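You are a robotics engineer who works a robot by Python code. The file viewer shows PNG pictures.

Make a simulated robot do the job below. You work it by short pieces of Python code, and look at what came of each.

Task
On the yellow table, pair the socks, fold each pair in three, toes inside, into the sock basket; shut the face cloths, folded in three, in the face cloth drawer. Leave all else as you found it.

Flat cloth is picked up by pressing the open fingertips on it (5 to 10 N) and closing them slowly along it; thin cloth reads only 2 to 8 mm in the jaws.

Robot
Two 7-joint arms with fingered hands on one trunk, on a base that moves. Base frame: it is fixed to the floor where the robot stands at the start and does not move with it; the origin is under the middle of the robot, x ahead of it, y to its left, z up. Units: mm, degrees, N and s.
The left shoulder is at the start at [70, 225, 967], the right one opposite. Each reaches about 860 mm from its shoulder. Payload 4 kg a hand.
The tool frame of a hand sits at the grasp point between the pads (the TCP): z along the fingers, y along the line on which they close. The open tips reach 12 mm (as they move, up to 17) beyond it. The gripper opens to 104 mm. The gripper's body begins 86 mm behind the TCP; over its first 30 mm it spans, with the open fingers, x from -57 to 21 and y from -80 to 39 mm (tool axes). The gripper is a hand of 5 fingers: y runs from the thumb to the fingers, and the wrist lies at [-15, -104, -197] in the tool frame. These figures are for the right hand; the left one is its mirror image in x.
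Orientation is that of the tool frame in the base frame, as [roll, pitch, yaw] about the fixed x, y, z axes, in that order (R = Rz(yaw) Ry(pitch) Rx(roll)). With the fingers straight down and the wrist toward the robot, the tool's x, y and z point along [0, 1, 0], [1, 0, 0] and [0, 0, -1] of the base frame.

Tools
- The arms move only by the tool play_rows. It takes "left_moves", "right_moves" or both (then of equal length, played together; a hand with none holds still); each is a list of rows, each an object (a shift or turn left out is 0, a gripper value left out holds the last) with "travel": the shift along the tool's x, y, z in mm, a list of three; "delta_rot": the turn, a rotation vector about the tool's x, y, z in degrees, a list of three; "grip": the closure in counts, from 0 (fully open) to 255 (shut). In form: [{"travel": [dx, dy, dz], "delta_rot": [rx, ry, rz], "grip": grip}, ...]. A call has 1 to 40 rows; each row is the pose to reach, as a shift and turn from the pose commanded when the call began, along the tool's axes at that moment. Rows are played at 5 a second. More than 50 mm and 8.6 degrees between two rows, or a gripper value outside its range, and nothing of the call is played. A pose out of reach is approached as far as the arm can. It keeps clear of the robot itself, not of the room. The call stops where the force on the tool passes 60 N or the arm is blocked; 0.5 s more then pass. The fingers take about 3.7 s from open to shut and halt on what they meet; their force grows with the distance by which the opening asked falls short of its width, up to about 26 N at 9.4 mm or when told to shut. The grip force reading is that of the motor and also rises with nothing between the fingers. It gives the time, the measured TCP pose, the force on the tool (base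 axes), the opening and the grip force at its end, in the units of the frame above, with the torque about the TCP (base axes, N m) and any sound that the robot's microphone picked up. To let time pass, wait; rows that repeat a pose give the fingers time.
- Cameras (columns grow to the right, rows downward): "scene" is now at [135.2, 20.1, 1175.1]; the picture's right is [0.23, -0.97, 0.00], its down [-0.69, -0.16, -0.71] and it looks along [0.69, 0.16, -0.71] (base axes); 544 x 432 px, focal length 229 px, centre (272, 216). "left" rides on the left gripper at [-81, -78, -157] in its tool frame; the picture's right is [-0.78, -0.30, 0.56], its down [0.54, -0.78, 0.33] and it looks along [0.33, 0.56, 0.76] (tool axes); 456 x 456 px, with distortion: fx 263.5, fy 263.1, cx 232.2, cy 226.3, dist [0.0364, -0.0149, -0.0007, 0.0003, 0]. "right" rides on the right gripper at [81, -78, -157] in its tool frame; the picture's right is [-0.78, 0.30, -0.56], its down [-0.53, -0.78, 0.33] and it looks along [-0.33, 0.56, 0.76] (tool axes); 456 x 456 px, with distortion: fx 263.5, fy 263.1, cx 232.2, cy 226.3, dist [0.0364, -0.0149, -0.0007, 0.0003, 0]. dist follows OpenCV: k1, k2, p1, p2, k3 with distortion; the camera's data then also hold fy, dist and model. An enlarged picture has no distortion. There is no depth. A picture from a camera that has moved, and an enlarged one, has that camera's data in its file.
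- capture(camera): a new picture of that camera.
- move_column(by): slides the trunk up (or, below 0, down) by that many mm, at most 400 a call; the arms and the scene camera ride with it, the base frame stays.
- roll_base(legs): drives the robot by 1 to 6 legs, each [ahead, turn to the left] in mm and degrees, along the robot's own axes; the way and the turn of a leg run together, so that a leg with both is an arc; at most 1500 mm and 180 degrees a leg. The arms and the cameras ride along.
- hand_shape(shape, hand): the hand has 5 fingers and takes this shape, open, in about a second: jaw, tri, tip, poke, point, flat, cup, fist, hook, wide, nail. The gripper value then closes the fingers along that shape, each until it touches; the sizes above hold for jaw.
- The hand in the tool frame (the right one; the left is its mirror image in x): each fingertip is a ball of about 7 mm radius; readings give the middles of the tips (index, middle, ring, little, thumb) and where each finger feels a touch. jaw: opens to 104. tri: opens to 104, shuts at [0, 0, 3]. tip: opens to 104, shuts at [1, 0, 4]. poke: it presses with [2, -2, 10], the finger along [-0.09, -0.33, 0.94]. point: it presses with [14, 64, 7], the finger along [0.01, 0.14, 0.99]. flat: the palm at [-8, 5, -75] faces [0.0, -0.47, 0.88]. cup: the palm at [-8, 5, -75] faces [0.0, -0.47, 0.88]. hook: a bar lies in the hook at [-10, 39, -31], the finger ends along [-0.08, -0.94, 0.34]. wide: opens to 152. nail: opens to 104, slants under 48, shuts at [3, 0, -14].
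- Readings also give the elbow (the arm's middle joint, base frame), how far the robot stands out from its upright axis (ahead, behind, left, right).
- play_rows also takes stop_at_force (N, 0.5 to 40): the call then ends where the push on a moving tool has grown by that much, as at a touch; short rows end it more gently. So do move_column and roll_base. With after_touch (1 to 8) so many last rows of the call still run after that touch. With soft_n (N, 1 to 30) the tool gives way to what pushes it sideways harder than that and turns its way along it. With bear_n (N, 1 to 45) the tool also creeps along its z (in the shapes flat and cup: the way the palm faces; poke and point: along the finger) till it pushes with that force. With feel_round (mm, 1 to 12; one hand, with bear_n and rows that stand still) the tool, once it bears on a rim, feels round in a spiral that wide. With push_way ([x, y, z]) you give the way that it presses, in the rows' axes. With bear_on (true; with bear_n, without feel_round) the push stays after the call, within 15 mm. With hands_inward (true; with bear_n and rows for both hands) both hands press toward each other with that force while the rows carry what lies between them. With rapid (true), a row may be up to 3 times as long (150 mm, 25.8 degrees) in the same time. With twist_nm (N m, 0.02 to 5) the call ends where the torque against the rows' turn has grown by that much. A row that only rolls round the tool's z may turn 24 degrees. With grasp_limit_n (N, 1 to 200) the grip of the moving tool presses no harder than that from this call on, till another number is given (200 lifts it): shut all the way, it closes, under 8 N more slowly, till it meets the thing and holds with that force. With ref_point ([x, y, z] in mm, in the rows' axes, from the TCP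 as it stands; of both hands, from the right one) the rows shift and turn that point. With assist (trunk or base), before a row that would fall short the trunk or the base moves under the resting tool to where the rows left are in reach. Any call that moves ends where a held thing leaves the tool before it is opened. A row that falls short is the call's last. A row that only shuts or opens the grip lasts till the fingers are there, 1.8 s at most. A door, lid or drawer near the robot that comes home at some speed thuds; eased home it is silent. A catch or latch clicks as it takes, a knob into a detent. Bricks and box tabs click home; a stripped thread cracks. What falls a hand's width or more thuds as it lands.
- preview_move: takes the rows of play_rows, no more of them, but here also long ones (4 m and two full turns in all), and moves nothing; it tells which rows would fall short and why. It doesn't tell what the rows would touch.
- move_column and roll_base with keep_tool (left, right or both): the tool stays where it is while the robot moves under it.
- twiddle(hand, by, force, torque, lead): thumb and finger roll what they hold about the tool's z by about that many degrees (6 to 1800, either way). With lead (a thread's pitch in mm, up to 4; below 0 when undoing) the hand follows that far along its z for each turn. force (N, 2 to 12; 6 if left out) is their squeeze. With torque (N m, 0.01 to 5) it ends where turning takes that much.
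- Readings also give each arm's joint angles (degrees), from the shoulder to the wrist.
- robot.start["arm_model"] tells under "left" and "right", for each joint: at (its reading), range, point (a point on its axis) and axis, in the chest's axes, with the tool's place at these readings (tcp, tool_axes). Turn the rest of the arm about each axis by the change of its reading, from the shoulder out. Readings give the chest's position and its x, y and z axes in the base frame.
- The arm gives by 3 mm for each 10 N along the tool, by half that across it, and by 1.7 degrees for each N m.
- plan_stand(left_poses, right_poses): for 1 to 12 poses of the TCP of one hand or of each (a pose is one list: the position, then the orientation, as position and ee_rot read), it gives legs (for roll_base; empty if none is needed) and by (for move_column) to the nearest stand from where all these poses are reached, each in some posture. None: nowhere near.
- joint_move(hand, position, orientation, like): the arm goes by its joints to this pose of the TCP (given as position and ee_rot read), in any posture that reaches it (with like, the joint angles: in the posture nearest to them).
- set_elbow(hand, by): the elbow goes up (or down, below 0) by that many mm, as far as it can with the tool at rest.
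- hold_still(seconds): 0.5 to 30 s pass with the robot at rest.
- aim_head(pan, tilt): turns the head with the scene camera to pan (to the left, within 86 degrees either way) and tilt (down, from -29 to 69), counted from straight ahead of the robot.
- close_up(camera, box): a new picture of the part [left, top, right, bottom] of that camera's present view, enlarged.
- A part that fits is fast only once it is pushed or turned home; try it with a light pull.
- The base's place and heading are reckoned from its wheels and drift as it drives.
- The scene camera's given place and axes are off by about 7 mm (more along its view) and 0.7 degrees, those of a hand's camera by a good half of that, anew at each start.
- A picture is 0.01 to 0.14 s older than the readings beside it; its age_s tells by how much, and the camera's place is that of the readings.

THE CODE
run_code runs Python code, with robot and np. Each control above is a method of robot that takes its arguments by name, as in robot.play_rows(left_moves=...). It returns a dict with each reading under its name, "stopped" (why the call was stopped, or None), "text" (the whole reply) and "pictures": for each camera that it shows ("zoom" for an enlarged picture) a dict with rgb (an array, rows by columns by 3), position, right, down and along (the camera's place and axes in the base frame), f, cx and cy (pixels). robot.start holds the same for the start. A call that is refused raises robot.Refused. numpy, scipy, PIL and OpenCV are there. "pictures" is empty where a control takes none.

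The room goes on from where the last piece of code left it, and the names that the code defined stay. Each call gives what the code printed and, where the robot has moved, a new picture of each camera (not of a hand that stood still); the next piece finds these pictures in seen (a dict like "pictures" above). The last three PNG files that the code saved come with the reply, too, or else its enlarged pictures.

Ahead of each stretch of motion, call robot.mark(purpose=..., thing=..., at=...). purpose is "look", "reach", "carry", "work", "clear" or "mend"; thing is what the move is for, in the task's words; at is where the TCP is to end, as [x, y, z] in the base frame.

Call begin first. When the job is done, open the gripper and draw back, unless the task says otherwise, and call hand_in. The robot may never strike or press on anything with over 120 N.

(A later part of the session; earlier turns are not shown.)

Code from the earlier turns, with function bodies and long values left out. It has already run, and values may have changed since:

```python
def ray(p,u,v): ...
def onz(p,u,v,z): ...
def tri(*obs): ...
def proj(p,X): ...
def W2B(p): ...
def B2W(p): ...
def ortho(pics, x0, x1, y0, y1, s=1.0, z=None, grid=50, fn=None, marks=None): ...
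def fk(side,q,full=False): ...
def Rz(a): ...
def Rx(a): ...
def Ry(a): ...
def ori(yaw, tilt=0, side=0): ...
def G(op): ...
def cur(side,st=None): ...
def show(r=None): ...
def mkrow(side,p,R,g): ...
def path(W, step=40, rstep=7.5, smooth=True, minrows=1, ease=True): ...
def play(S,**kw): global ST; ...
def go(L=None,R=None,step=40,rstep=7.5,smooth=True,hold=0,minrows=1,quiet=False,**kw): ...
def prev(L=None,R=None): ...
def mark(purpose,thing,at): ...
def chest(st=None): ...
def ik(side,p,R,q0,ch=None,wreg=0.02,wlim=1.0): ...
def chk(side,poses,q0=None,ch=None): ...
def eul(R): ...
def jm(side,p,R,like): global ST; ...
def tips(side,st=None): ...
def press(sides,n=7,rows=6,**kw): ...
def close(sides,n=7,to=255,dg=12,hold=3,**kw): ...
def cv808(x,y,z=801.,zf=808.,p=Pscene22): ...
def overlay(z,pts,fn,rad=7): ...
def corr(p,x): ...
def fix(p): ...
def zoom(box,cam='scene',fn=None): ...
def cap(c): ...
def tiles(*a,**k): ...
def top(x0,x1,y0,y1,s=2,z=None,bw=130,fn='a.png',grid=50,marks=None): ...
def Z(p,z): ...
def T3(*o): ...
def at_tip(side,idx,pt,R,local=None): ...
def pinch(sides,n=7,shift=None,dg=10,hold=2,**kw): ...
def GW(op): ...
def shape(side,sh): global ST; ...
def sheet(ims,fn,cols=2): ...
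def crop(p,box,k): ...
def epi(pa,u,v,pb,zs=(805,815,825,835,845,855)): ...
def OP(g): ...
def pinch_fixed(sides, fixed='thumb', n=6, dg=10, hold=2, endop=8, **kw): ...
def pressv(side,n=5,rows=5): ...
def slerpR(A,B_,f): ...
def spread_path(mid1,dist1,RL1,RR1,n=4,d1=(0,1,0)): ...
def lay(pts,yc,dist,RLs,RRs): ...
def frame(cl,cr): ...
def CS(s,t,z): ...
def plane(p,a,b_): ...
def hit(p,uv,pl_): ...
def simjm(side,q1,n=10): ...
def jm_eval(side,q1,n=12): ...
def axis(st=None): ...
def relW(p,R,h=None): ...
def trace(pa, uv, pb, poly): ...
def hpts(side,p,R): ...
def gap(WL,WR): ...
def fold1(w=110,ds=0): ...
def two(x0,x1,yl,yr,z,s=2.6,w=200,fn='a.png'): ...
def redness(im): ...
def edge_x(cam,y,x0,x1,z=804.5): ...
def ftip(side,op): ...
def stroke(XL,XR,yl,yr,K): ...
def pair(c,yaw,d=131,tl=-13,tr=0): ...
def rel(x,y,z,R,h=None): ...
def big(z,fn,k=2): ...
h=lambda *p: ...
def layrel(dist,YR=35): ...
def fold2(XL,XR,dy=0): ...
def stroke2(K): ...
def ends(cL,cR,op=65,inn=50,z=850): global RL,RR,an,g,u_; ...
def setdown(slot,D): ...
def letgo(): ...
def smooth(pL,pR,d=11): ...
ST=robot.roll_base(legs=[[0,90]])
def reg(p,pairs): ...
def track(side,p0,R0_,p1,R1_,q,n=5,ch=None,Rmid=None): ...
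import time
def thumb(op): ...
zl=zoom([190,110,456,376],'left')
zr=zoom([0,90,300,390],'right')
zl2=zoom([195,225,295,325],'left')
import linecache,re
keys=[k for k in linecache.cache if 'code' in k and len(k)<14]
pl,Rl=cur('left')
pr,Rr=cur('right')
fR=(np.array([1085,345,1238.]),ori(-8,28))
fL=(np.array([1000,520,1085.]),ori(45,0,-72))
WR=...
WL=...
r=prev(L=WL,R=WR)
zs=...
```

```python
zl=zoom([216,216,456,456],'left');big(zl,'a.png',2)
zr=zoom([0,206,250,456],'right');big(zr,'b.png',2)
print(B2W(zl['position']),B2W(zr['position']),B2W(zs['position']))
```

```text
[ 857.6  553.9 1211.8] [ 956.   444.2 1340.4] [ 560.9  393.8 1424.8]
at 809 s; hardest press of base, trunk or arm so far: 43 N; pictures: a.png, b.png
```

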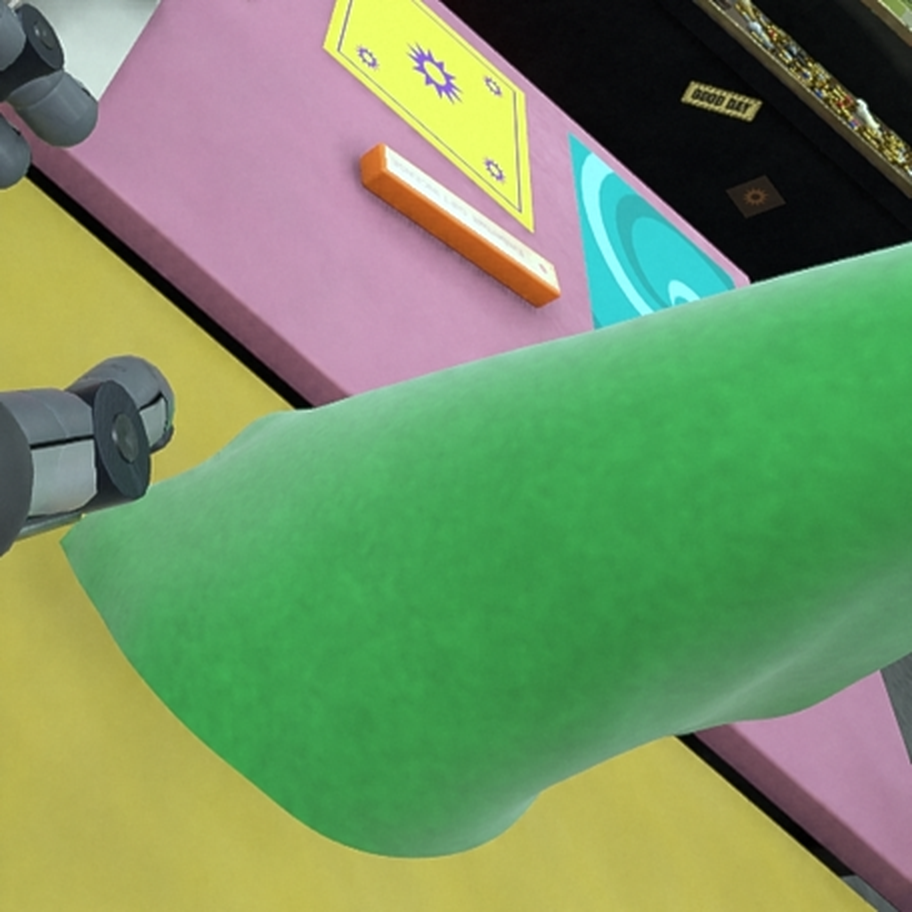

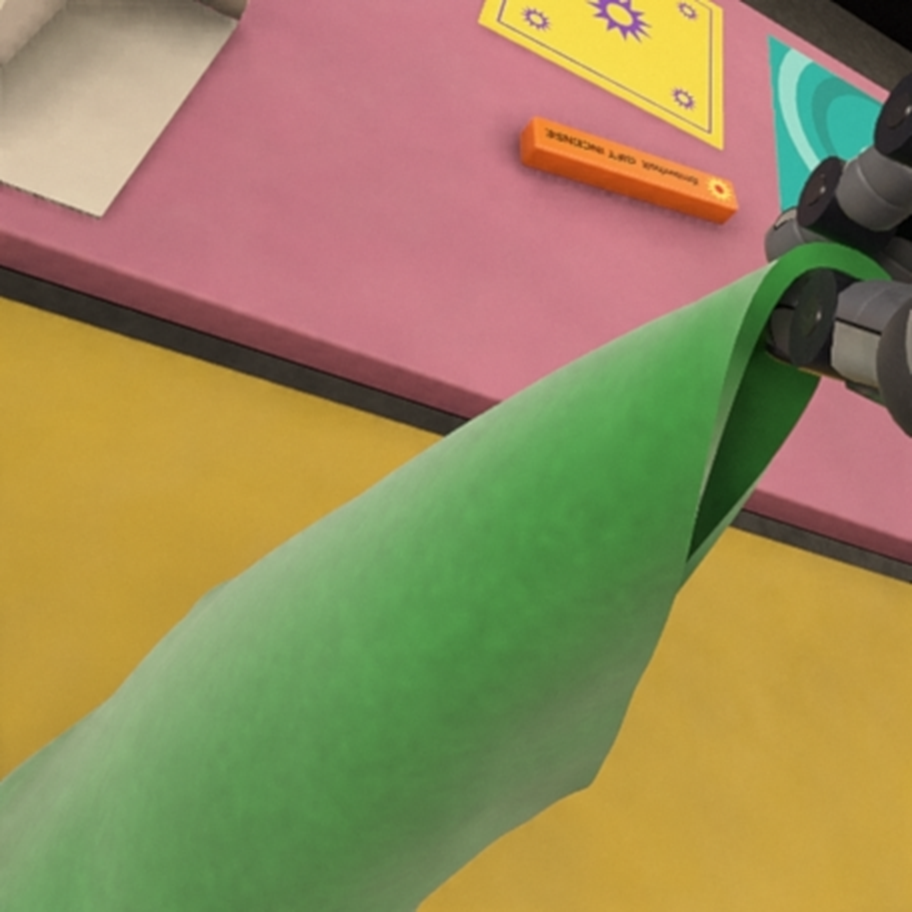

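```python
A_=T3((zs,711/2,565/2),(zr,592/2,786/2))
Bm=T3((zs,412/2,778/2),(zl,62/2,541/2))
print('A in left',proj(zl,[W2B(A_)])[0]*2)
polyA=np.array([(540,130),(580,240),(625,340),(670,460),(711,565)])/2
for uv in [(715,420),(697,520),(675,600),(635,690)]: print('edge',trace(zr,np.array(uv)/2,zs,polyA))
polyB=np.array([(711,565),(670,600),(650,640),(620,690),(560,735),(480,765),(412,778)])/2
for uv in [(550,802),(500,835),(460,868),(420,908)]: print('low edge',trace(zr,np.array(uv)/2,zs,polyB))
for uv in [(530,805),(490,842),(420,858),(340,842),(250,785),(160,695)]: print('low edge L',trace(zl,np.array(uv)/2,zs,polyB))
print(cur('right')[0])
```

```text
[1068.5  269.1 1030.2] [4.3, 4.3]
[1088.7  411.1  878.1] [4.5, 4.5]
A in left [[699.9 747.4]]
edge (0.0, array([1077.6,  340. , 1189.8]), array([285.9, 108.6]))
edge (0.0, array([1071.9,  326.5, 1163.5]), array([301.6, 145.9]))
edge (0.2, array([1072.7,  309.4, 1128.4]), array([318.7, 186.6]))
edge (0.2, array([1079.2,  281.9, 1065.6]), array([341.4, 246.3]))
low edge (0.2, array([1065.5,  281. , 1018.2]), array([337.8, 297.6]))
low edge (0.2, array([1060.4,  289. , 1004.4]), array([328.8, 312.4]))
low edge (0.0, array([1054.8,  295.1,  993.5]), array([321.9, 325.2]))
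low edge (0.2, array([1046.8,  302. ,  986.3]), array([315.2, 336.4]))
low edge L (0.2, array([1040.2,  301.1,  997.9]), array([317.8, 332.1]))
low edge L (0.4, array([1026.7,  310.5,  992.6]), array([309. , 345.8]))
low edge L (0.4, array([1012.7,  330.1,  987.4]), array([289.3, 360.5]))
low edge L (0.4, array([1007. ,  349.4,  979. ]), array([269. , 371.6]))
low edge L (0.0, array([1012.6,  368.5,  963.7]), array([248.3, 379.4]))
low edge L (0.2, array([1033.8,  385.4,  935.7]), array([230.6, 384.3]))
[1085.   344.3 1237.7]
at 809 s; hardest press of base, trunk or arm so far: 43 N; pictures: none, as the robot has not moved
```

```python
pl,Rl=cur('left');pr,Rr=cur('right');off=A_-pr
qL=np.array(ST['left_joint angles'],float);qR=np.array(ST['right_joint angles'],float);c,Rc=chest()
def bis(R):
    b=(R[:,2]+R[:,0])/2**.5;return np.degrees(np.arctan2(b[1],b[0])),np.hypot(b[0],b[1])
print(bis(Rr))
t0=time.time();res=[]
for dz in (0,150):
  ch=(c+[0,0,dz],Rc)
  for p_ in [(1050,300,1210),(1000,200,1210),(1080,150,1210),(950,350,1210)]:
    for o in [(-30,28,-55),(-50,28,-45),(-15,22,-65),(-70,28,-30)]:
        R=ori(*o);q,e,m=track('right',pr,Rr,np.array(p_,float),R,qR,n=3,ch=ch)
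        print(dz,p_,o,'bis %.0f %.2f'%bis(R),'e %.0f m %.0f'%(e,m),np.round(q).astype(int))
print(time.time()-t0)
for dz in (0,150):
  ch=(c+[0,0,dz],Rc)
  for p_ in [(980,340,1025),(930,240,1025),(1010,190,1025),(880,390,1025)]:
    for yw in (60,75,90):
        q,e,m=track('left',pl,Rl,np.array(p_,float),ori(yw,0,-66),qL,n=3,ch=ch)
        print('L',dz,p_,yw,'e %.0f m %.0f'%(e,m),np.round(q).astype(int))
```

```text
(np.float64(57.14189759465028), np.float64(0.7793084165328203))
0 (1050, 300, 1210) (-30, 28, -55) bis -51 0.49 e 0 m 0 [ 118  -20 -136   51   76 -115   66]
0 (1050, 300, 1210) (-50, 28, -45) bis -50 0.47 e 19 m 0 [ 119  -23 -145   41   92 -115   72]
0 (1050, 300, 1210) (-15, 22, -65) bis -59 0.49 e 0 m 0 [ 118  -14 -127   64   63 -115   58]
0 (1050, 300, 1210) (-70, 28, -30) bis -40 0.52 e 35 m 0 [ 121  -22 -147   40  102 -115   89]
0 (1000, 200, 1210) (-30, 28, -55) bis -51 0.49 e 0 m 0 [ 129   -2 -135   85   78 -115   82]
0 (1000, 200, 1210) (-50, 28, -45) bis -50 0.47 e 0 m 0 [ 129   -9 -143   71   94 -115   86]
0 (1000, 200, 1210) (-15, 22, -65) bis -59 0.49 e 0 m 0 [ 128    2 -130   93   67 -115   71]
0 (1000, 200, 1210) (-70, 28, -30) bis -40 0.52 e 6 m 0 [ 130   -9 -147   65  105 -115   99]
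0 (1080, 150, 1210) (-30, 28, -55) bis -51 0.49 e 0 m 0 [ 115    6 -124   68   52 -115   65]
0 (1080, 150, 1210) (-50, 28, -45) bis -50 0.47 e 0 m 0 [ 115   -3 -134   48   69 -115   70]
0 (1080, 150, 1210) (-15, 22, -65) bis -59 0.49 e 0 m 0 [ 112   13 -116   78   39 -115   51]
0 (1080, 150, 1210) (-70, 28, -30) bis -40 0.52 e 0 m 0 [ 114   -9 -146   33   86 -115   78]
0 (950, 350, 1210) (-30, 28, -55) bis -51 0.49 e 17 m 0 [ 135  -23 -133   75   97 -115   83]
0 (950, 350, 1210) (-50, 28, -45) bis -50 0.47 e 34 m 0 [ 136  -23 -138   68  110 -115   91]
0 (950, 350, 1210) (-15, 22, -65) bis -59 0.49 e 3 m 0 [ 134  -23 -130   79   89 -115   72]
0 (950, 350, 1210) (-70, 28, -30) bis -40 0.52 e 37 m 0 [ 137  -23 -142   65  122 -115  106]
150 (1050, 300, 1210) (-30, 28, -55) bis -51 0.49 e 0 m 0 [ 100  -21 -137   49   69 -115   79]
150 (1050, 300, 1210) (-50, 28, -45) bis -50 0.47 e 15 m 0 [ 100  -23 -143   38   84 -115   85]
150 (1050, 300, 1210) (-15, 22, -65) bis -59 0.49 e 0 m 0 [ 100  -16 -131   60   57 -115   70]
150 (1050, 300, 1210) (-70, 28, -30) bis -40 0.52 e 21 m 0 [ 102  -23 -147   34   98 -115   99]
150 (1000, 200, 1210) (-30, 28, -55) bis -51 0.49 e 0 m 0 [ 111   -5 -139   83   74 -115   97]
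150 (1000, 200, 1210) (-50, 28, -45) bis -50 0.47 e 0 m 0 [ 111   -7 -142   71   88 -115  102]
150 (1000, 200, 1210) (-15, 22, -65) bis -59 0.49 e 0 m 0 [ 110   -2 -136   90   63 -115   86]
150 (1000, 200, 1210) (-70, 28, -30) bis -40 0.52 e 0 m 0 [ 112   -7 -142   65   98 -115  115]
150 (1080, 150, 1210) (-30, 28, -55) bis -51 0.49 e 0 m 0 [  98    5 -124   66   46 -115   77]
150 (1080, 150, 1210) (-50, 28, -45) bis -50 0.47 e 0 m 0 [  98   -2 -129   48   61 -115   82]
150 (1080, 150, 1210) (-15, 22, -65) bis -59 0.49 e 0 m 0 [  95   11 -118   76   31 -115   63]
150 (1080, 150, 1210) (-70, 28, -30) bis -40 0.52 e 0 m 0 [  98   -5 -133   38   73 -115   93]
150 (950, 350, 1210) (-30, 28, -55) bis -51 0.49 e 25 m 0 [ 115  -23 -135   76   90 -115   99]
150 (950, 350, 1210) (-50, 28, -45) bis -50 0.47 e 31 m 0 [ 115  -23 -138   68  103 -115  107]
150 (950, 350, 1210) (-15, 22, -65) bis -59 0.49 e 17 m 0 [ 114  -23 -134   80   81 -115   88]
150 (950, 350, 1210) (-70, 28, -30) bis -40 0.52 e 25 m 0 [ 116  -23 -140   63  114 -115  122]
1.7625799179077148
L 0 (980, 340, 1025) 60 e 0 m 6 [  51    8  -79  111  -21 -109  153]
L 0 (980, 340, 1025) 75 e 0 m 0 [  40   -5  -68  101  -41 -115  145]
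L 0 (980, 340, 1025) 90 e 0 m 0 [  32  -19  -58   87  -61 -115  142]
L 0 (930, 240, 1025) 60 e 0 m 0 [  48  -10  -82   99  -27 -115  153]
L 0 (930, 240, 1025) 75 e 0 m 0 [  34  -23  -71   86  -52 -115  145]
L 0 (930, 240, 1025) 90 e 40 m 0 [  31  -23  -69   83  -58 -115  150]
L 0 (1010, 190, 1025) 60 e 0 m 6 [  56  -17  -80   77  -19 -101  158]
L 0 (1010, 190, 1025) 75 e 14 m 0 [  65  -23  -88   67   -5 -111  172]
L 0 (1010, 190, 1025) 90 e 52 m 0 [  62  -23  -84   66  -10 -115  172]
L 0 (880, 390, 1025) 60 e 0 m 0 [  31   11  -76  131  -43 -115  137]
L 0 (880, 390, 1025) 75 e 0 m 0 [  19   -3  -68  122  -64 -115  129]
L 0 (880, 390, 1025) 90 e 0 m 0 [  13  -15  -62  110  -80 -115  130]
L 150 (980, 340, 1025) 60 e 0 m 4 [ 33   8 -79  95 -37 -91 163]
L 150 (980, 340, 1025) 75 e 0 m 3 [  32   -2  -77   84  -40 -103  166]
L 150 (980, 340, 1025) 90 e 0 m 1 [  32  -12  -72   70  -44 -111  171]
L 150 (930, 240, 1025) 60 e 0 m 5 [ 31  -8 -84  82 -41 -97 164]
L 150 (930, 240, 1025) 75 e 0 m 3 [  30  -19  -80   68  -44 -106  169]
L 150 (930, 240, 1025) 90 e 25 m 0 [  30  -23  -77   62  -44 -112  172]
L 150 (1010, 190, 1025) 60 e 0 m 3 [ 40 -19 -80  57 -35 -85 169]
L 150 (1010, 190, 1025) 75 e 27 m 0 [ 41 -23 -80  53 -33 -93 172]
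L 150 (1010, 190, 1025) 90 e 65 m 0 [  40  -23  -77   55  -32 -100  172]
L 150 (880, 390, 1025) 60 e 0 m 3 [  23   18  -84  113  -47 -100  161]
L 150 (880, 390, 1025) 75 e 0 m 3 [  20    8  -80  104  -52 -111  162]
L 150 (880, 390, 1025) 90 e 0 m 0 [  13   -4  -70   93  -63 -115  161]
at 809 s; hardest press of base, trunk or arm so far: 43 N; pictures: none, as the robot has not moved
```

```python
for p_,o in [((1055,290,1205),(-20,26,-55)),((1055,290,1205),(-10,20,-58)),((1055,290,1205),(0,16,-61)),((1055,290,1205),(-35,30,-50)),((1055,290,1205),(-25,15,-50))]:
    p_=np.array(p_,float);R=ori(*o);q,e,m=track('right',pr,Rr,p_,R,qR,n=3)
    D_=bis(R)[0]-57;An=p_+Rz(D_)@off
    RL=ori(65,0,-68);gL=An+RL[:,2]*16+[0,0,24];pre=gL-RL[:,2]*85
    print(p_,o,'bis %.0f %.2f'%bis(R),'e %.0f m %.0f'%(e,m),np.round(q).astype(int),An)
    WL=[(pre,RL),(gL,RL)];WR=[(p_,R),(p_,R)]
    gap(WL,WR);r=robot.preview_move(left_moves=[mkrow('left',w[0],w[1],None) for w in WL],right_moves=[mkrow('right',w[0],w[1],None) for w in WR]);print(r['text'].split('left fingertips')[0][:500])
```

```text
[1055.  290. 1205.] (-20, 26, -55) bis -42 0.47 e 0 m 0 [ 118  -10 -123   66   62 -115   67] [983.3 317.9 997.5]
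gap,dist [(140, 245), (134, 239), (117, 234), (106, 229), (104, 224), (113, 219), (129, 215), (151, 212), (164, 211), (168, 208), (161, 200), (153, 199)]
every row is in reach

[1055.  290. 1205.] (-10, 20, -58) bis -44 0.40 e 0 m 0 [ 115   -3 -114   74   52 -115   58] [984.4 320.6 997.5]
gap,dist [(140, 245), (132, 239), (121, 234), (108, 229), (103, 224), (107, 219), (118, 215), (135, 212), (152, 211), (157, 207), (149, 200), (142, 199)]
every row is in reach

[1055.  290. 1205.] (0, 16, -61) bis -46 0.38 e 0 m 0 [ 111    3 -105   83   42 -115   49] [985.5 323.1 997.5]
gap,dist [(139, 245), (129, 240), (122, 234), (107, 229), (99, 224), (97, 219), (103, 215), (115, 212), (125, 211), (131, 207), (134, 200), (127, 199)]
every row is in reach

[1055.  290. 1205.] (-35, 30, -50) bis -45 0.51 e 0 m 0 [ 118  -19 -136   50   77 -115   71] [984.8 321.7 997.5]
gap,dist [(141, 246), (138, 241), (121, 237), (110, 232), (110, 228), (118, 223), (134, 218), (156, 215), (170, 212), (178, 211), (177, 207), (170, 200), (161, 199)]
every row is in reach

[1055.  290. 1205.] (-25, 15, -50) bis -44 0.27 e 0 m 0 [ 116   -8 -117   59   66 -115   60] [984.2 320.1 997.5]
gap,dist [(142, 245), (140, 239), (131, 234), (125, 229), (128, 224), (139, 219), (157, 215), (179, 212), (181, 211), (177, 207), (170, 200), (163, 199)]
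every row is in reach
at 812 s; hardest press of base, trunk or arm so far: 43 N; pictures: scene
```

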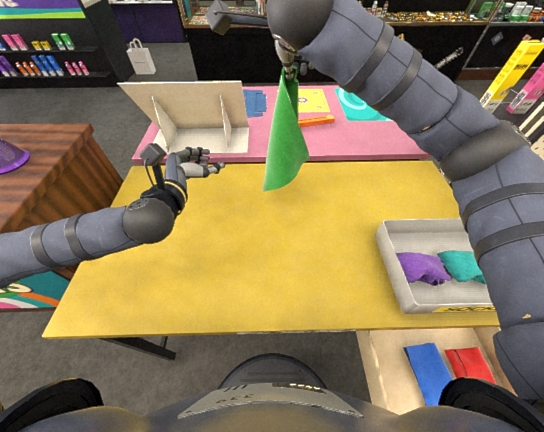

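```python
p_=np.array([1055,292,1208.]);R=ori(-22,26,-56);D_=bis(R)[0]-57;An=p_+Rz(D_)@off
RL=ori(62,0,-68);gL=An+RL[:,2]*16+[0,0,24];pre=gL-RL[:,2]*115+[0,15,0];print(An,gL,pre)
WL=[(pre,RL,G(38))];WR=[(p_,R)]
gap(WL,WR);r=prev(L=WL,R=WR)
if 'every row' in r['text']:
    mark('mend','green face cloth corner',gL)
    go(L=WL,R=WR,step=20,rstep=5.5,hold=6)
    a=cap('scene');u0=proj(a,W2B(p_-[20,0,170]))[0][0]
    zs=zoom([int(u0[0]-60),max(0,int(u0[1]-75)),int(u0[0]+60),int(u0[1]+75)],'scene');big(zs,'a.png')
    zl=zoom([196,196,456,456],'left');big(zl,'b.png')
```

```text
[ 985.4  324.9 1000.5] [ 998.5  317.9 1018.5] [ 904.4  383.  1061.6]
gap,dist [(140, 246), (132, 242), (124, 238), (111, 235), (107, 233), (113, 231), (126, 229), (145, 229), (158, 229), (160, 229)]
every row is in reach
left fingertips at the last pose, as now bent (base frame): [[734.0, 691.0, 1066.0], [728.0, 691.0, 1050.0], [718.0, 693.0, 1036.0], [702.0, 697.0, 1026.0], [723.0, 636.0, 1060.0]]
right fingertips at the last pose, as now bent (base frame): [[903.0, 628.0, 1203.0], [895.0, 618.0, 1216.0], [885.0, 614.0, 1228.0], [878.0, 615.0, 1247.0], [889.0, 626.0, 1202.0]]
t 815.4 stopped: None
  left [ 905.   382.1 1062. ] yaw 62 z [0.82, -0.43, -0.37] F [ 0.4  0.2 -0.6] open 39.8 gf 0.1 q [29, 4, -67, 129, -47, -111, 128]
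  right [1055.2  292.4 1208.1] yaw -55 z [-0.08, -0.86, -0.5] F [-2.6 -0.4  0.8] open 0.0 gf 14.2 q [117, -12, -125, 62, 63, -116, 66]
at 817 s; hardest press of base, trunk or arm so far: 43 N; pictures: scene, right, left, a.png, b.png
```

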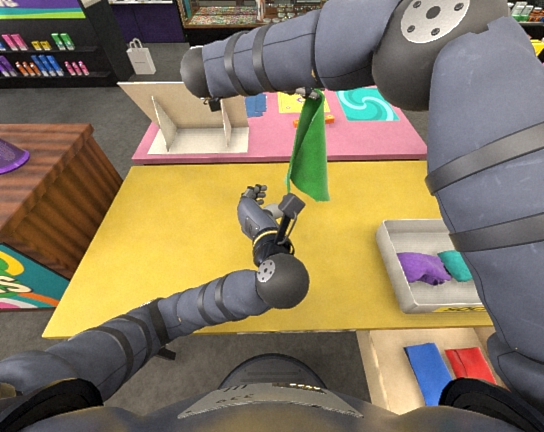

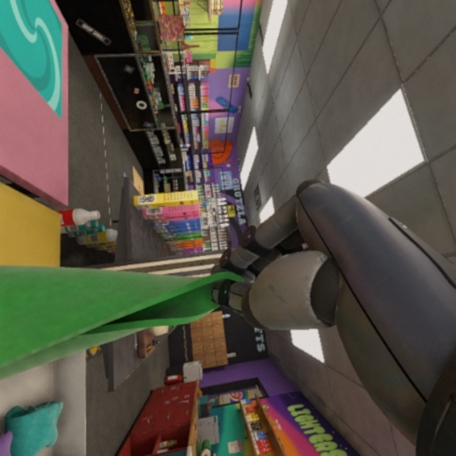

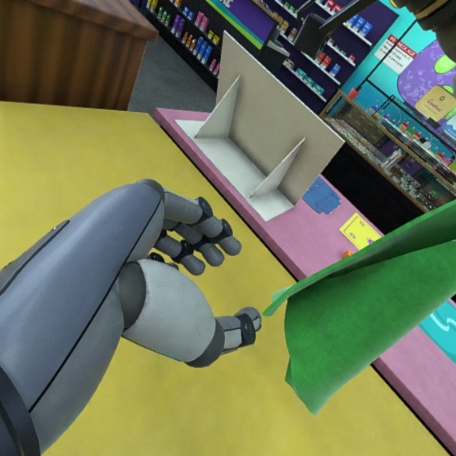

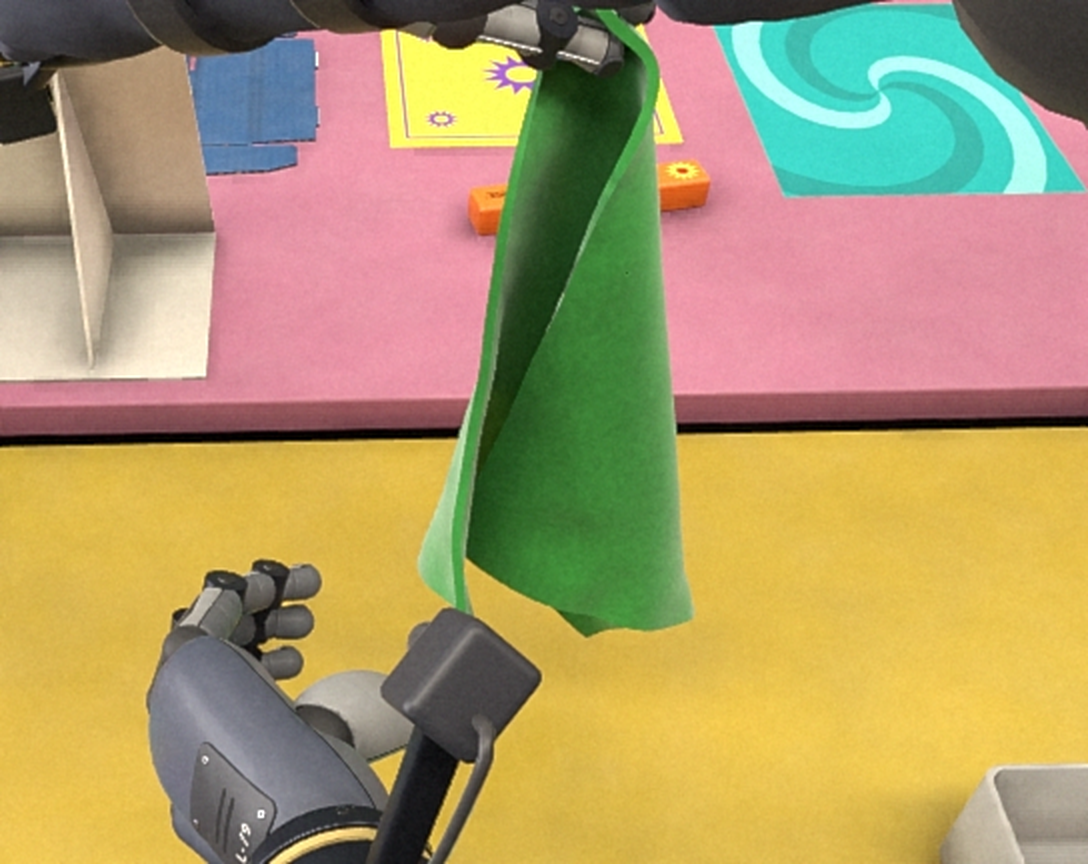

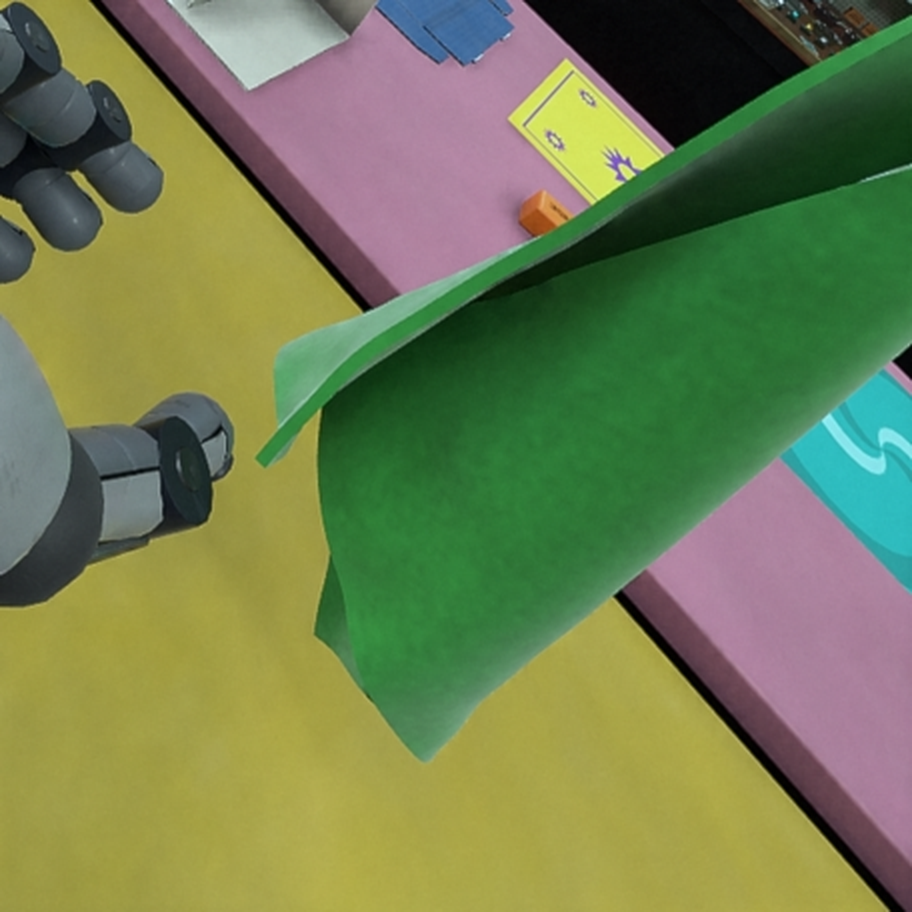

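```python
pr,Rr=cur('right');pl,Rl=cur('left')
print(B2W(zl['position']),B2W(zs['position']))
T3((zl,263/2,462/2),(zs,470/2,612/2))
def onsph(p,u,v,c,r):
    o,d=ray(p,u,v);o=B2W(o);d=B2W(d);d/=np.linalg.norm(d);b=d@(o-c);q=b*b-((o-c)@(o-c)-r*r)
    return [o+d*(-b+s*np.sqrt(max(q,0))) for s in (-1,1)],q
for r_ in (215,222,230): print(r_,onsph(zl,263/2,462/2,pr,r_),onsph(zs,470/2,612/2,pr,r_))
for z in (990,1000,1010,1020,1030): X=B2W(onz(zl,263/2,462/2,z));print(z,X,np.linalg.norm(X-pr),proj(zs,[W2B(X)])[0]*2)
print('bottom',T3((zl,315/2,635/2),(zs,587/2,637/2)))
print('lobe',T3((zl,425/2,762/2),(zs,692/2,618/2)))
print(tips('left'))
```

```text
[ 766.9  367.  1196.8] [ 560.9  393.7 1424.5]
[ 944.2  331.9 1019.1] [0.6, 0.6]
215 ([array([ 909.2,  338.5, 1053.7]), array([ 909.2,  338.5, 1053.7])], np.float64(-1070.5557850668483)) ([array([ 906.2,  338.4, 1059.9]), array([ 906.2,  338.4, 1059.9])], np.float64(-70.19919891495374))
222 ([array([ 878.1,  344.8, 1085. ]), array([ 940.3,  332.3, 1022.4])], np.float64(1988.4442149331517)) ([array([ 868.8,  344.4, 1099.4]), array([ 943.5,  332.5, 1020.5])], np.float64(2988.8008010850463))
230 ([array([ 856.9,  349. , 1106.2]), array([ 961.5,  328.1, 1001.1])], np.float64(5604.444214933152)) ([array([ 850.6,  347.3, 1118.6]), array([ 961.7,  329.6, 1001.3])], np.float64(6604.800801085046))
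990 [972.6 325.9 990. ] 235.6344870996816 [[474.3 611.6]]
1000 [ 962.6  327.9 1000. ] 230.52625848101113 [[473.4 612.4]]
1010 [ 952.7  329.9 1010. ] 226.2010125043615 [[472.5 613.3]]
1020 [ 942.7  331.8 1020. ] 222.70437386132113 [[471.5 614.2]]
1030 [ 932.8  333.8 1030. ] 220.0758416686126 [[470.5 615.1]]
[1007.9  261.8  926.4] [4.0, 4.0]
bottom [1007.9  261.8  926.4]
[1018.1  206.   923.1] [7.1, 7.1]
lobe [1018.1  206.   923.1]
[[ 922.3  402.  1065.9]
 [ 916.6  405.4 1050.9]
 [ 908.7  411.4 1035.8]
 [ 894.2  420.  1026.5]
 [ 894.9  356.7 1060.9]]
at 817 s; hardest press of base, trunk or arm so far: 43 N; pictures: none, as the robot has not moved
```

```python
zr=zoom([0,210,240,450],'right');big(zr,'a.png')
print(B2W(zr['position']))
for X in [(944,332,1019),(962,328,1000),(980,324,985)]:
    X=np.array(X,float);print(proj(zr,[W2B(pr+(X-pr)*f) for f in (.3,.5,.7,1)])[0]*2)
```

```text
[1048.1  484.5 1192.2]
[[ 562.4  503.2]
 [ 295.4  717.4]
 [ -39.5  986. ]
 [-739.  1547.3]]
[[ 526.2  472.4]
 [ 234.   656.8]
 [-125.4  883.5]
 [-851.7 1341.6]]
[[ 498.3  441.1]
 [ 188.9  596.1]
 [-183.9  782.9]
 [-912.6 1148. ]]
at 819 s; hardest press of base, trunk or arm so far: 43 N; pictures: a.png
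```

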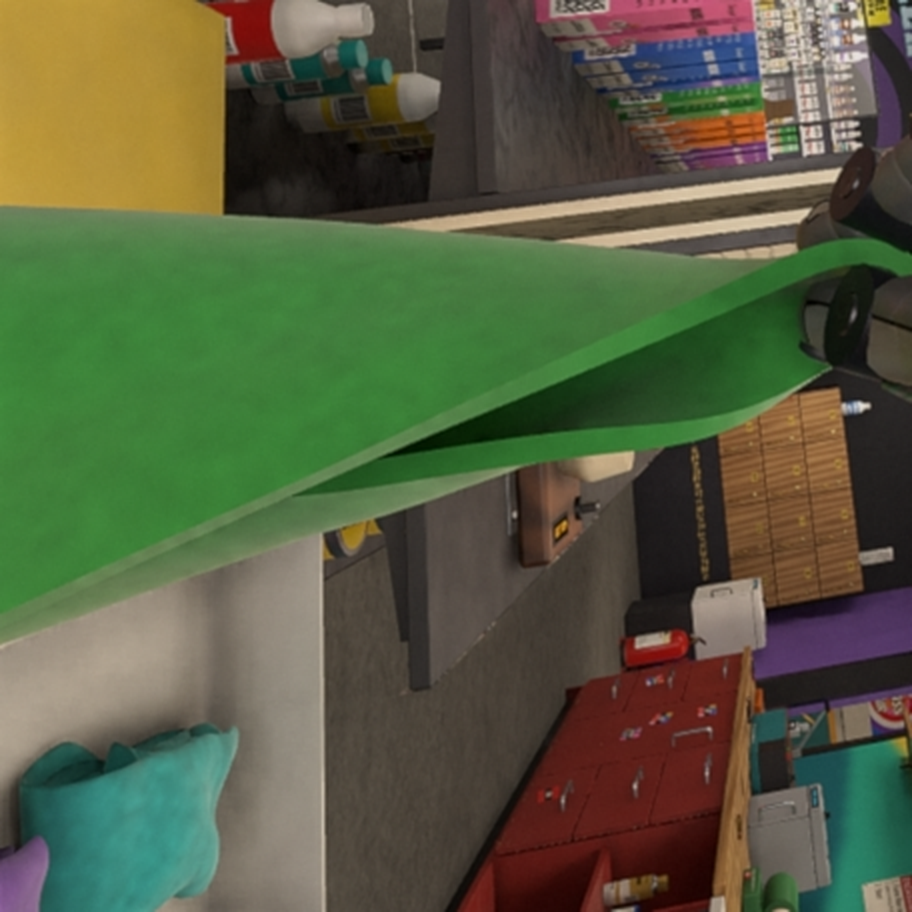

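```python
polyS=np.array([(535,80),(520,160),(500,260),(485,370),(470,450),(460,520),(458,580),(470,612)])/2
polyL=np.array([(912,30),(780,95),(650,175),(520,258),(420,322),(340,378),(300,418),(263,462)])/2
for uv in [(750,280),(600,337),(450,414),(300,487),(150,550),(2,614)]:
    print(trace(zr,np.array(uv)/2,zs,polyS)[:2],trace(zr,np.array(uv)/2,zl,polyL))
```

```text
(0.0, array([1052.8,  311. , 1185.4])) (14.8, array([1052.2,  310.2, 1178. ]), array([456.,  15.]))
(0.6, array([1047.2,  314.1, 1161.3])) (0.4, array([1047. ,  313. , 1160.6]), array([431. ,  27.3]))
(0.6, array([1039.1,  318. , 1139.1])) (0.4, array([1038.9,  317.6, 1138.5]), array([381.,  53.]))
(0.2, array([1032.1,  320.8, 1118.5])) (0.0, array([1032.,  320., 1118.]), array([340.7,  77.8]))
(0.2, array([1026.9,  322.4, 1099.1])) (0.4, array([1026.7,  321.6, 1098.3]), array([304.8, 100.4]))
(0.2, array([1021.9,  324.1, 1081.3])) (0.2, array([1021.8,  323.3, 1080.9]), array([275.7, 119. ]))
at 819 s; hardest press of base, trunk or arm so far: 43 N; pictures: none, as the robot has not moved
```

```python
polyS2=np.array([(652,90),(640,125),(620,165),(590,230),(560,300),(520,390),(480,470)])/2
polyL2=np.array([(912,170),(860,182),(750,212),(640,248),(540,283),(480,300)])/2
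for uv in [(700,428),(600,438),(500,450),(400,470),(310,493)]:
    print(trace(zr,np.array(uv)/2,zs,polyS2)[:2],trace(zr,np.array(uv)/2,zl,polyL2))
for uv in [(860,182),(750,212),(640,248),(540,283),(480,300)]: print('D edge',trace(zl,np.array(uv)/2,zs,polyS2)[:2])
lowS=np.array([(468,558),(500,580),(555,608),(620,630),(692,618)])/2
for uv in [(322,410),(319,470),(330,550),(345,620),(370,695)]: print('D low',trace(zl,np.array(uv)/2,zs,lowS))
for uv in [(420,322),(340,378),(300,418)]: print('A edge',trace(zl,np.array(uv)/2,zs,polyS))
print(T3((zl,277/2,352/2),(zs,419/2,568/2)))
```

```text
(0.0, array([1027.6,  279.1, 1171.8])) (20.4, array([1027.2,  289.7, 1162.8]), array([456.,  85.]))
(0.2, array([1028.9,  283.8, 1154. ])) (3.0, array([1029.4,  289.5, 1153.7]), array([456.,  85.]))
(0.4, array([1029.9,  288.1, 1137.4])) (0.2, array([1030.5,  294. , 1139.1]), array([420.5,  93.6]))
(0.2, array([1029.5,  292.2, 1121.8])) (0.2, array([1030.2,  298.7, 1124.4]), array([384.5, 103.4]))
(0.4, array([1028.3,  296.1, 1108.6])) (0.2, array([1029.1,  302.5, 1111.8]), array([356. , 112.2]))
D edge (0.0, array([ 907.2,  327.5, 1168. ]))
D edge (0.0, array([ 901.8,  332.7, 1157.7]))
D edge (0.0, array([ 913.8,  333.4, 1139.2]))
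D edge (0.0, array([ 937.5,  332.2, 1111.4]))
D edge (0.4, array([ 948. ,  333.6, 1093.5]))
D low (0.0, array([ 981.3,  327.1, 1012.7]), array([236.8, 280.9]))
D low (0.4, array([1010.2,  306.7,  970.2]), array([251.9, 291. ]))
D low (0.2, array([1042.9,  271.6,  917.2]), array([277.5, 304. ]))
D low (0.0, array([1393.7,   93.4,  521.4]), array([323.7, 312.7]))
D low (8.0, array([970.6, 257.7, 971.7]), array([310., 315.]))
A edge (0.0, array([ 872.1,  349.6, 1128.3]), array([229.6, 271.4]))
A edge (0.0, array([ 891. ,  346.4, 1097.5]), array([229.2, 284.8]))
A edge (0.0, array([ 902.9,  342.6, 1074.6]), array([231.1, 295.5]))
[ 950.8  352.1 1039.8] [2.1, 2.1]
[ 950.8  352.1 1039.8]
at 819 s; hardest press of base, trunk or arm so far: 43 N; pictures: none, as the robot has not moved
```

```python
zlA=zl
RL=ori(62,0,-70)
def thumbL(op): return np.array([0,-(op/2+7.6),2.5])
p1=at_tip('left',4,(955,318,1012),RL,thumbL(38));print(p1)
r=prev(L=[(p1,RL),(at_tip('left',4,(1008,316,1000),RL,thumbL(38)),RL)])
if 'every row' in r['text']:
    mark('reach','green face cloth corner',at_tip('left',4,(1008,316,1000),RL,thumbL(38)))
    go(L=[(p1,RL,G(38))],step=22,hold=1)
    zl=zoom([186,216,366,396],'left');big(zl,'a.png');print(tips('left'))
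    a=cap('scene');u0=proj(a,W2B([990,320,1010]))[0][0]
    zs=zoom([int(u0[0]-45),int(u0[1]-40),int(u0[0]+45),int(u0[1]+32)],'scene');big(zs,'b.png')
```

```text
[ 965.4  342.6 1012.9]
every row is in reach
left fingertips at the last pose, as now bent (base frame): [[855.0, 688.0, 1005.0], [848.0, 689.0, 989.0], [840.0, 691.0, 974.0], [824.0, 694.0, 964.0], [844.0, 636.0, 999.0]]
t 822.8 stopped: None
  left [ 965.8  342.7 1012.7] yaw 62 z [0.83, -0.44, -0.34] F [-1.   0.9 -1.2] open 39.8 gf 0.0 q [26, 1, -63, 111, -47, -96, 138]
  right [1055.3  292.3 1208.1] yaw -55 z [-0.08, -0.86, -0.5] F [-2.2 -0.9  1.1] open 0.0 gf 14.1 q [117, -12, -125, 62, 63, -116, 66]
[[ 983.   362.6 1016.8]
 [ 977.7  365.8 1001.6]
 [ 970.3  371.5  986.1]
 [ 956.1  380.   976.3]
 [ 955.7  317.2 1011.7]]
at 824 s; hardest press of base, trunk or arm so far: 43 N; pictures: scene, left, a.png, b.png
```

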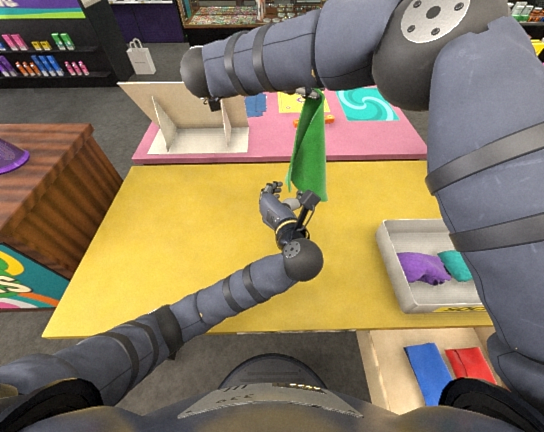

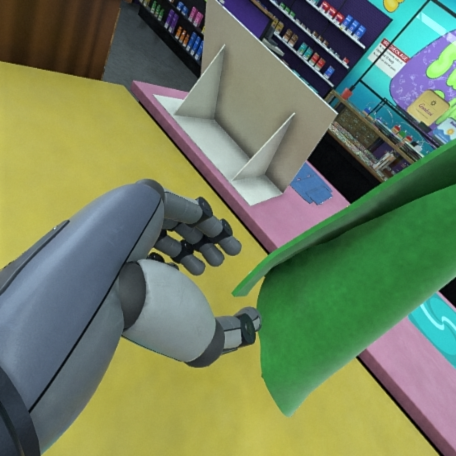

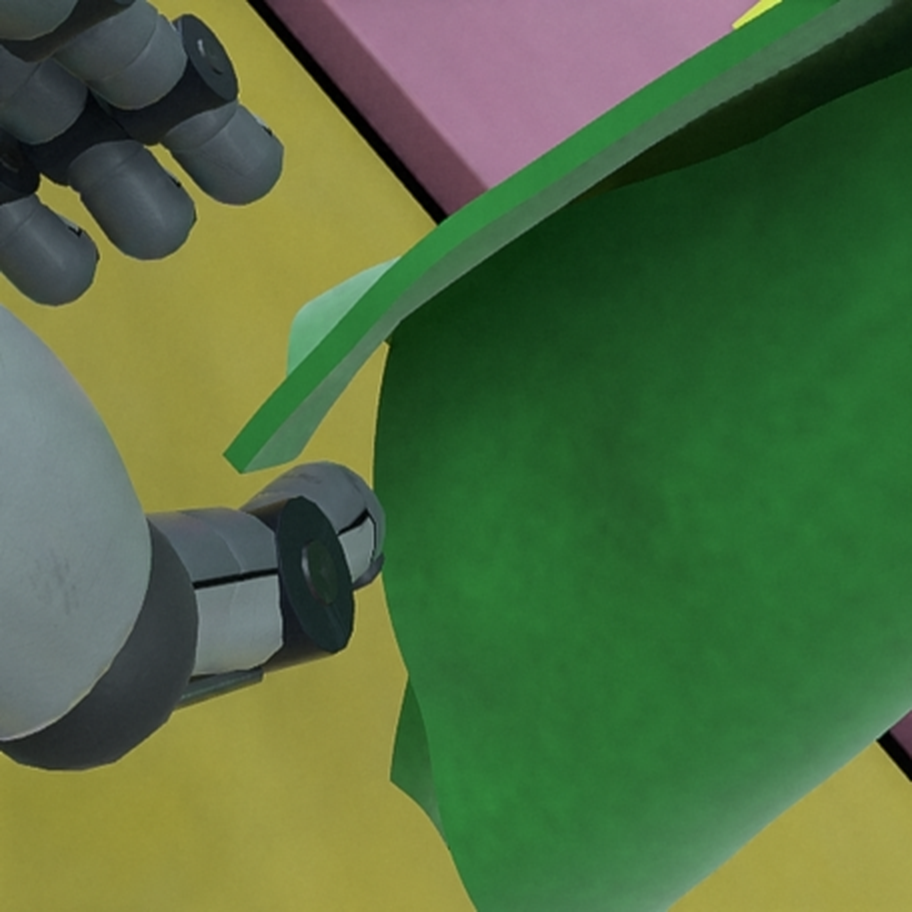

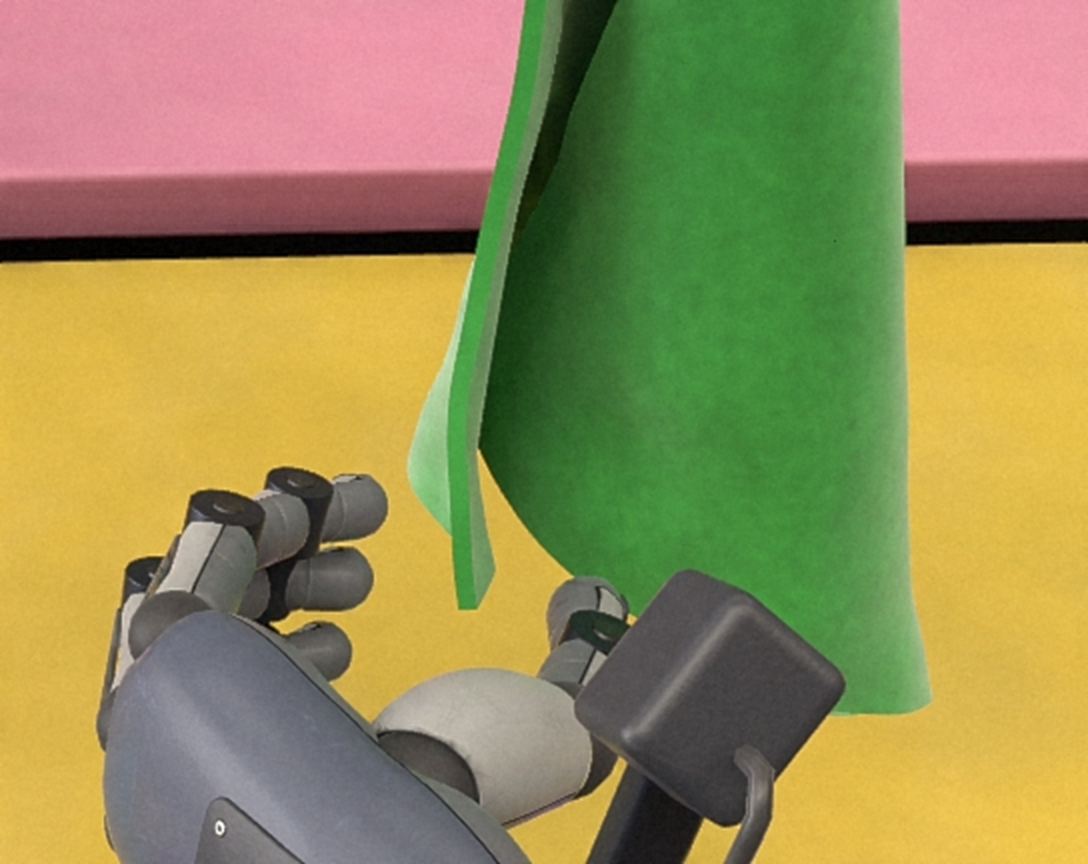

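```python
T3((zl,233/2,463/2),(zs,468/2,608/2));T3((zl,233/2,463/2),(zlA,263/2,462/2))
for z in (965,975,985,995,1005): X=B2W(onz(zl,233/2,463/2,z));print(z,X,np.linalg.norm(X-pr),proj(zs,[W2B(X)])[0]*2,proj(zlA,[W2B(X)])[0]*2)
print(proj(zs,[W2B(t) for t in tips('left')])[0]*2)
zr=zoom([0,210,240,450],'right');big(zr,'a.png')
zl2=zoom([186,216,366,396],'left');big(zl2,'b.png')
```

```text
[1058.1  324.6  897.7] [3.3, 3.3]
[964.1 326.9 995.9] [1.9, 1.9]
965 [990.6 325.8 965. ] 253.7588098785615 [[504.4 632.1]] [[242.9 461.5]]
975 [981.2 326.  975. ] 246.87139675324477 [[510. 632.]] [[246.7 465.1]]
985 [971.8 326.2 985. ] 240.5681828995881 [[515.9 631.9]] [[250.9 469.1]]
995 [962.5 326.4 995. ] 234.89620230459022 [[522.  631.8]] [[255.5 473.5]]
1005 [ 953.1  326.7 1005. ] 229.90217971003642 [[528.5 631.7]] [[260.6 478.3]]
[[350.3 494. ]
 [334.9 563.2]
 [308.9 638.7]
 [272.  718.6]
 [575.2 599.1]]
at 824 s; hardest press of base, trunk or arm so far: 43 N; pictures: a.png, b.png
```

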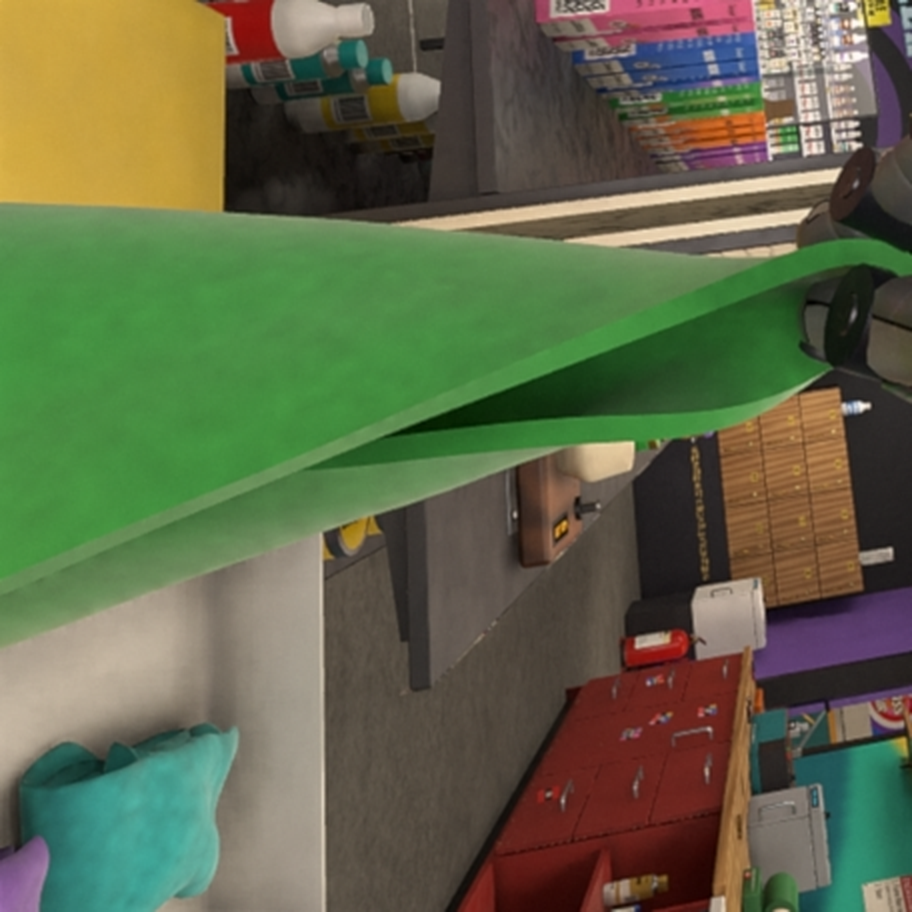

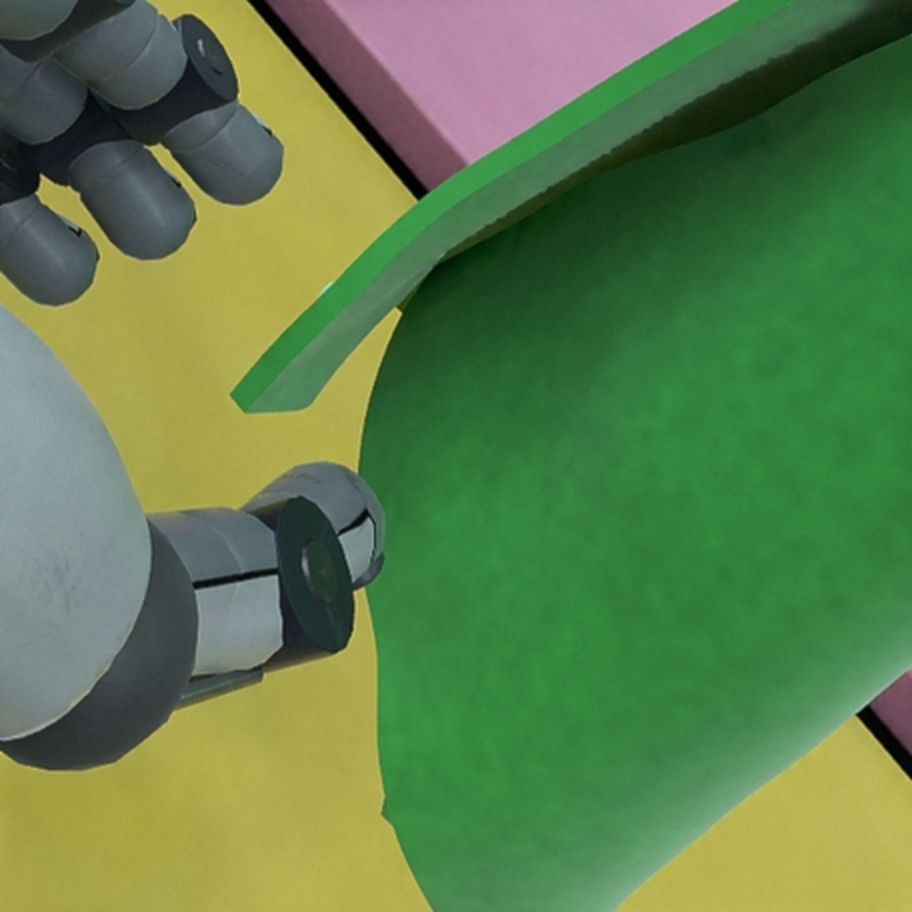

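```python
ims=[]
for k in range(4):
    robot.hold_still(seconds=1.3)
    z_=zoom([186,216,366,396],'left');ims.append(z_['rgb'])
sheet(ims,'a.png');zl=z_
zr=zoom([0,210,240,450],'right');big(zr,'b.png')
zlB=zoom([196,120,456,380],'left');big(zlB,'c.png')
```

```text
at 830 s; hardest press of base, trunk or arm so far: 43 N; pictures: scene, a.png, b.png, c.png
```

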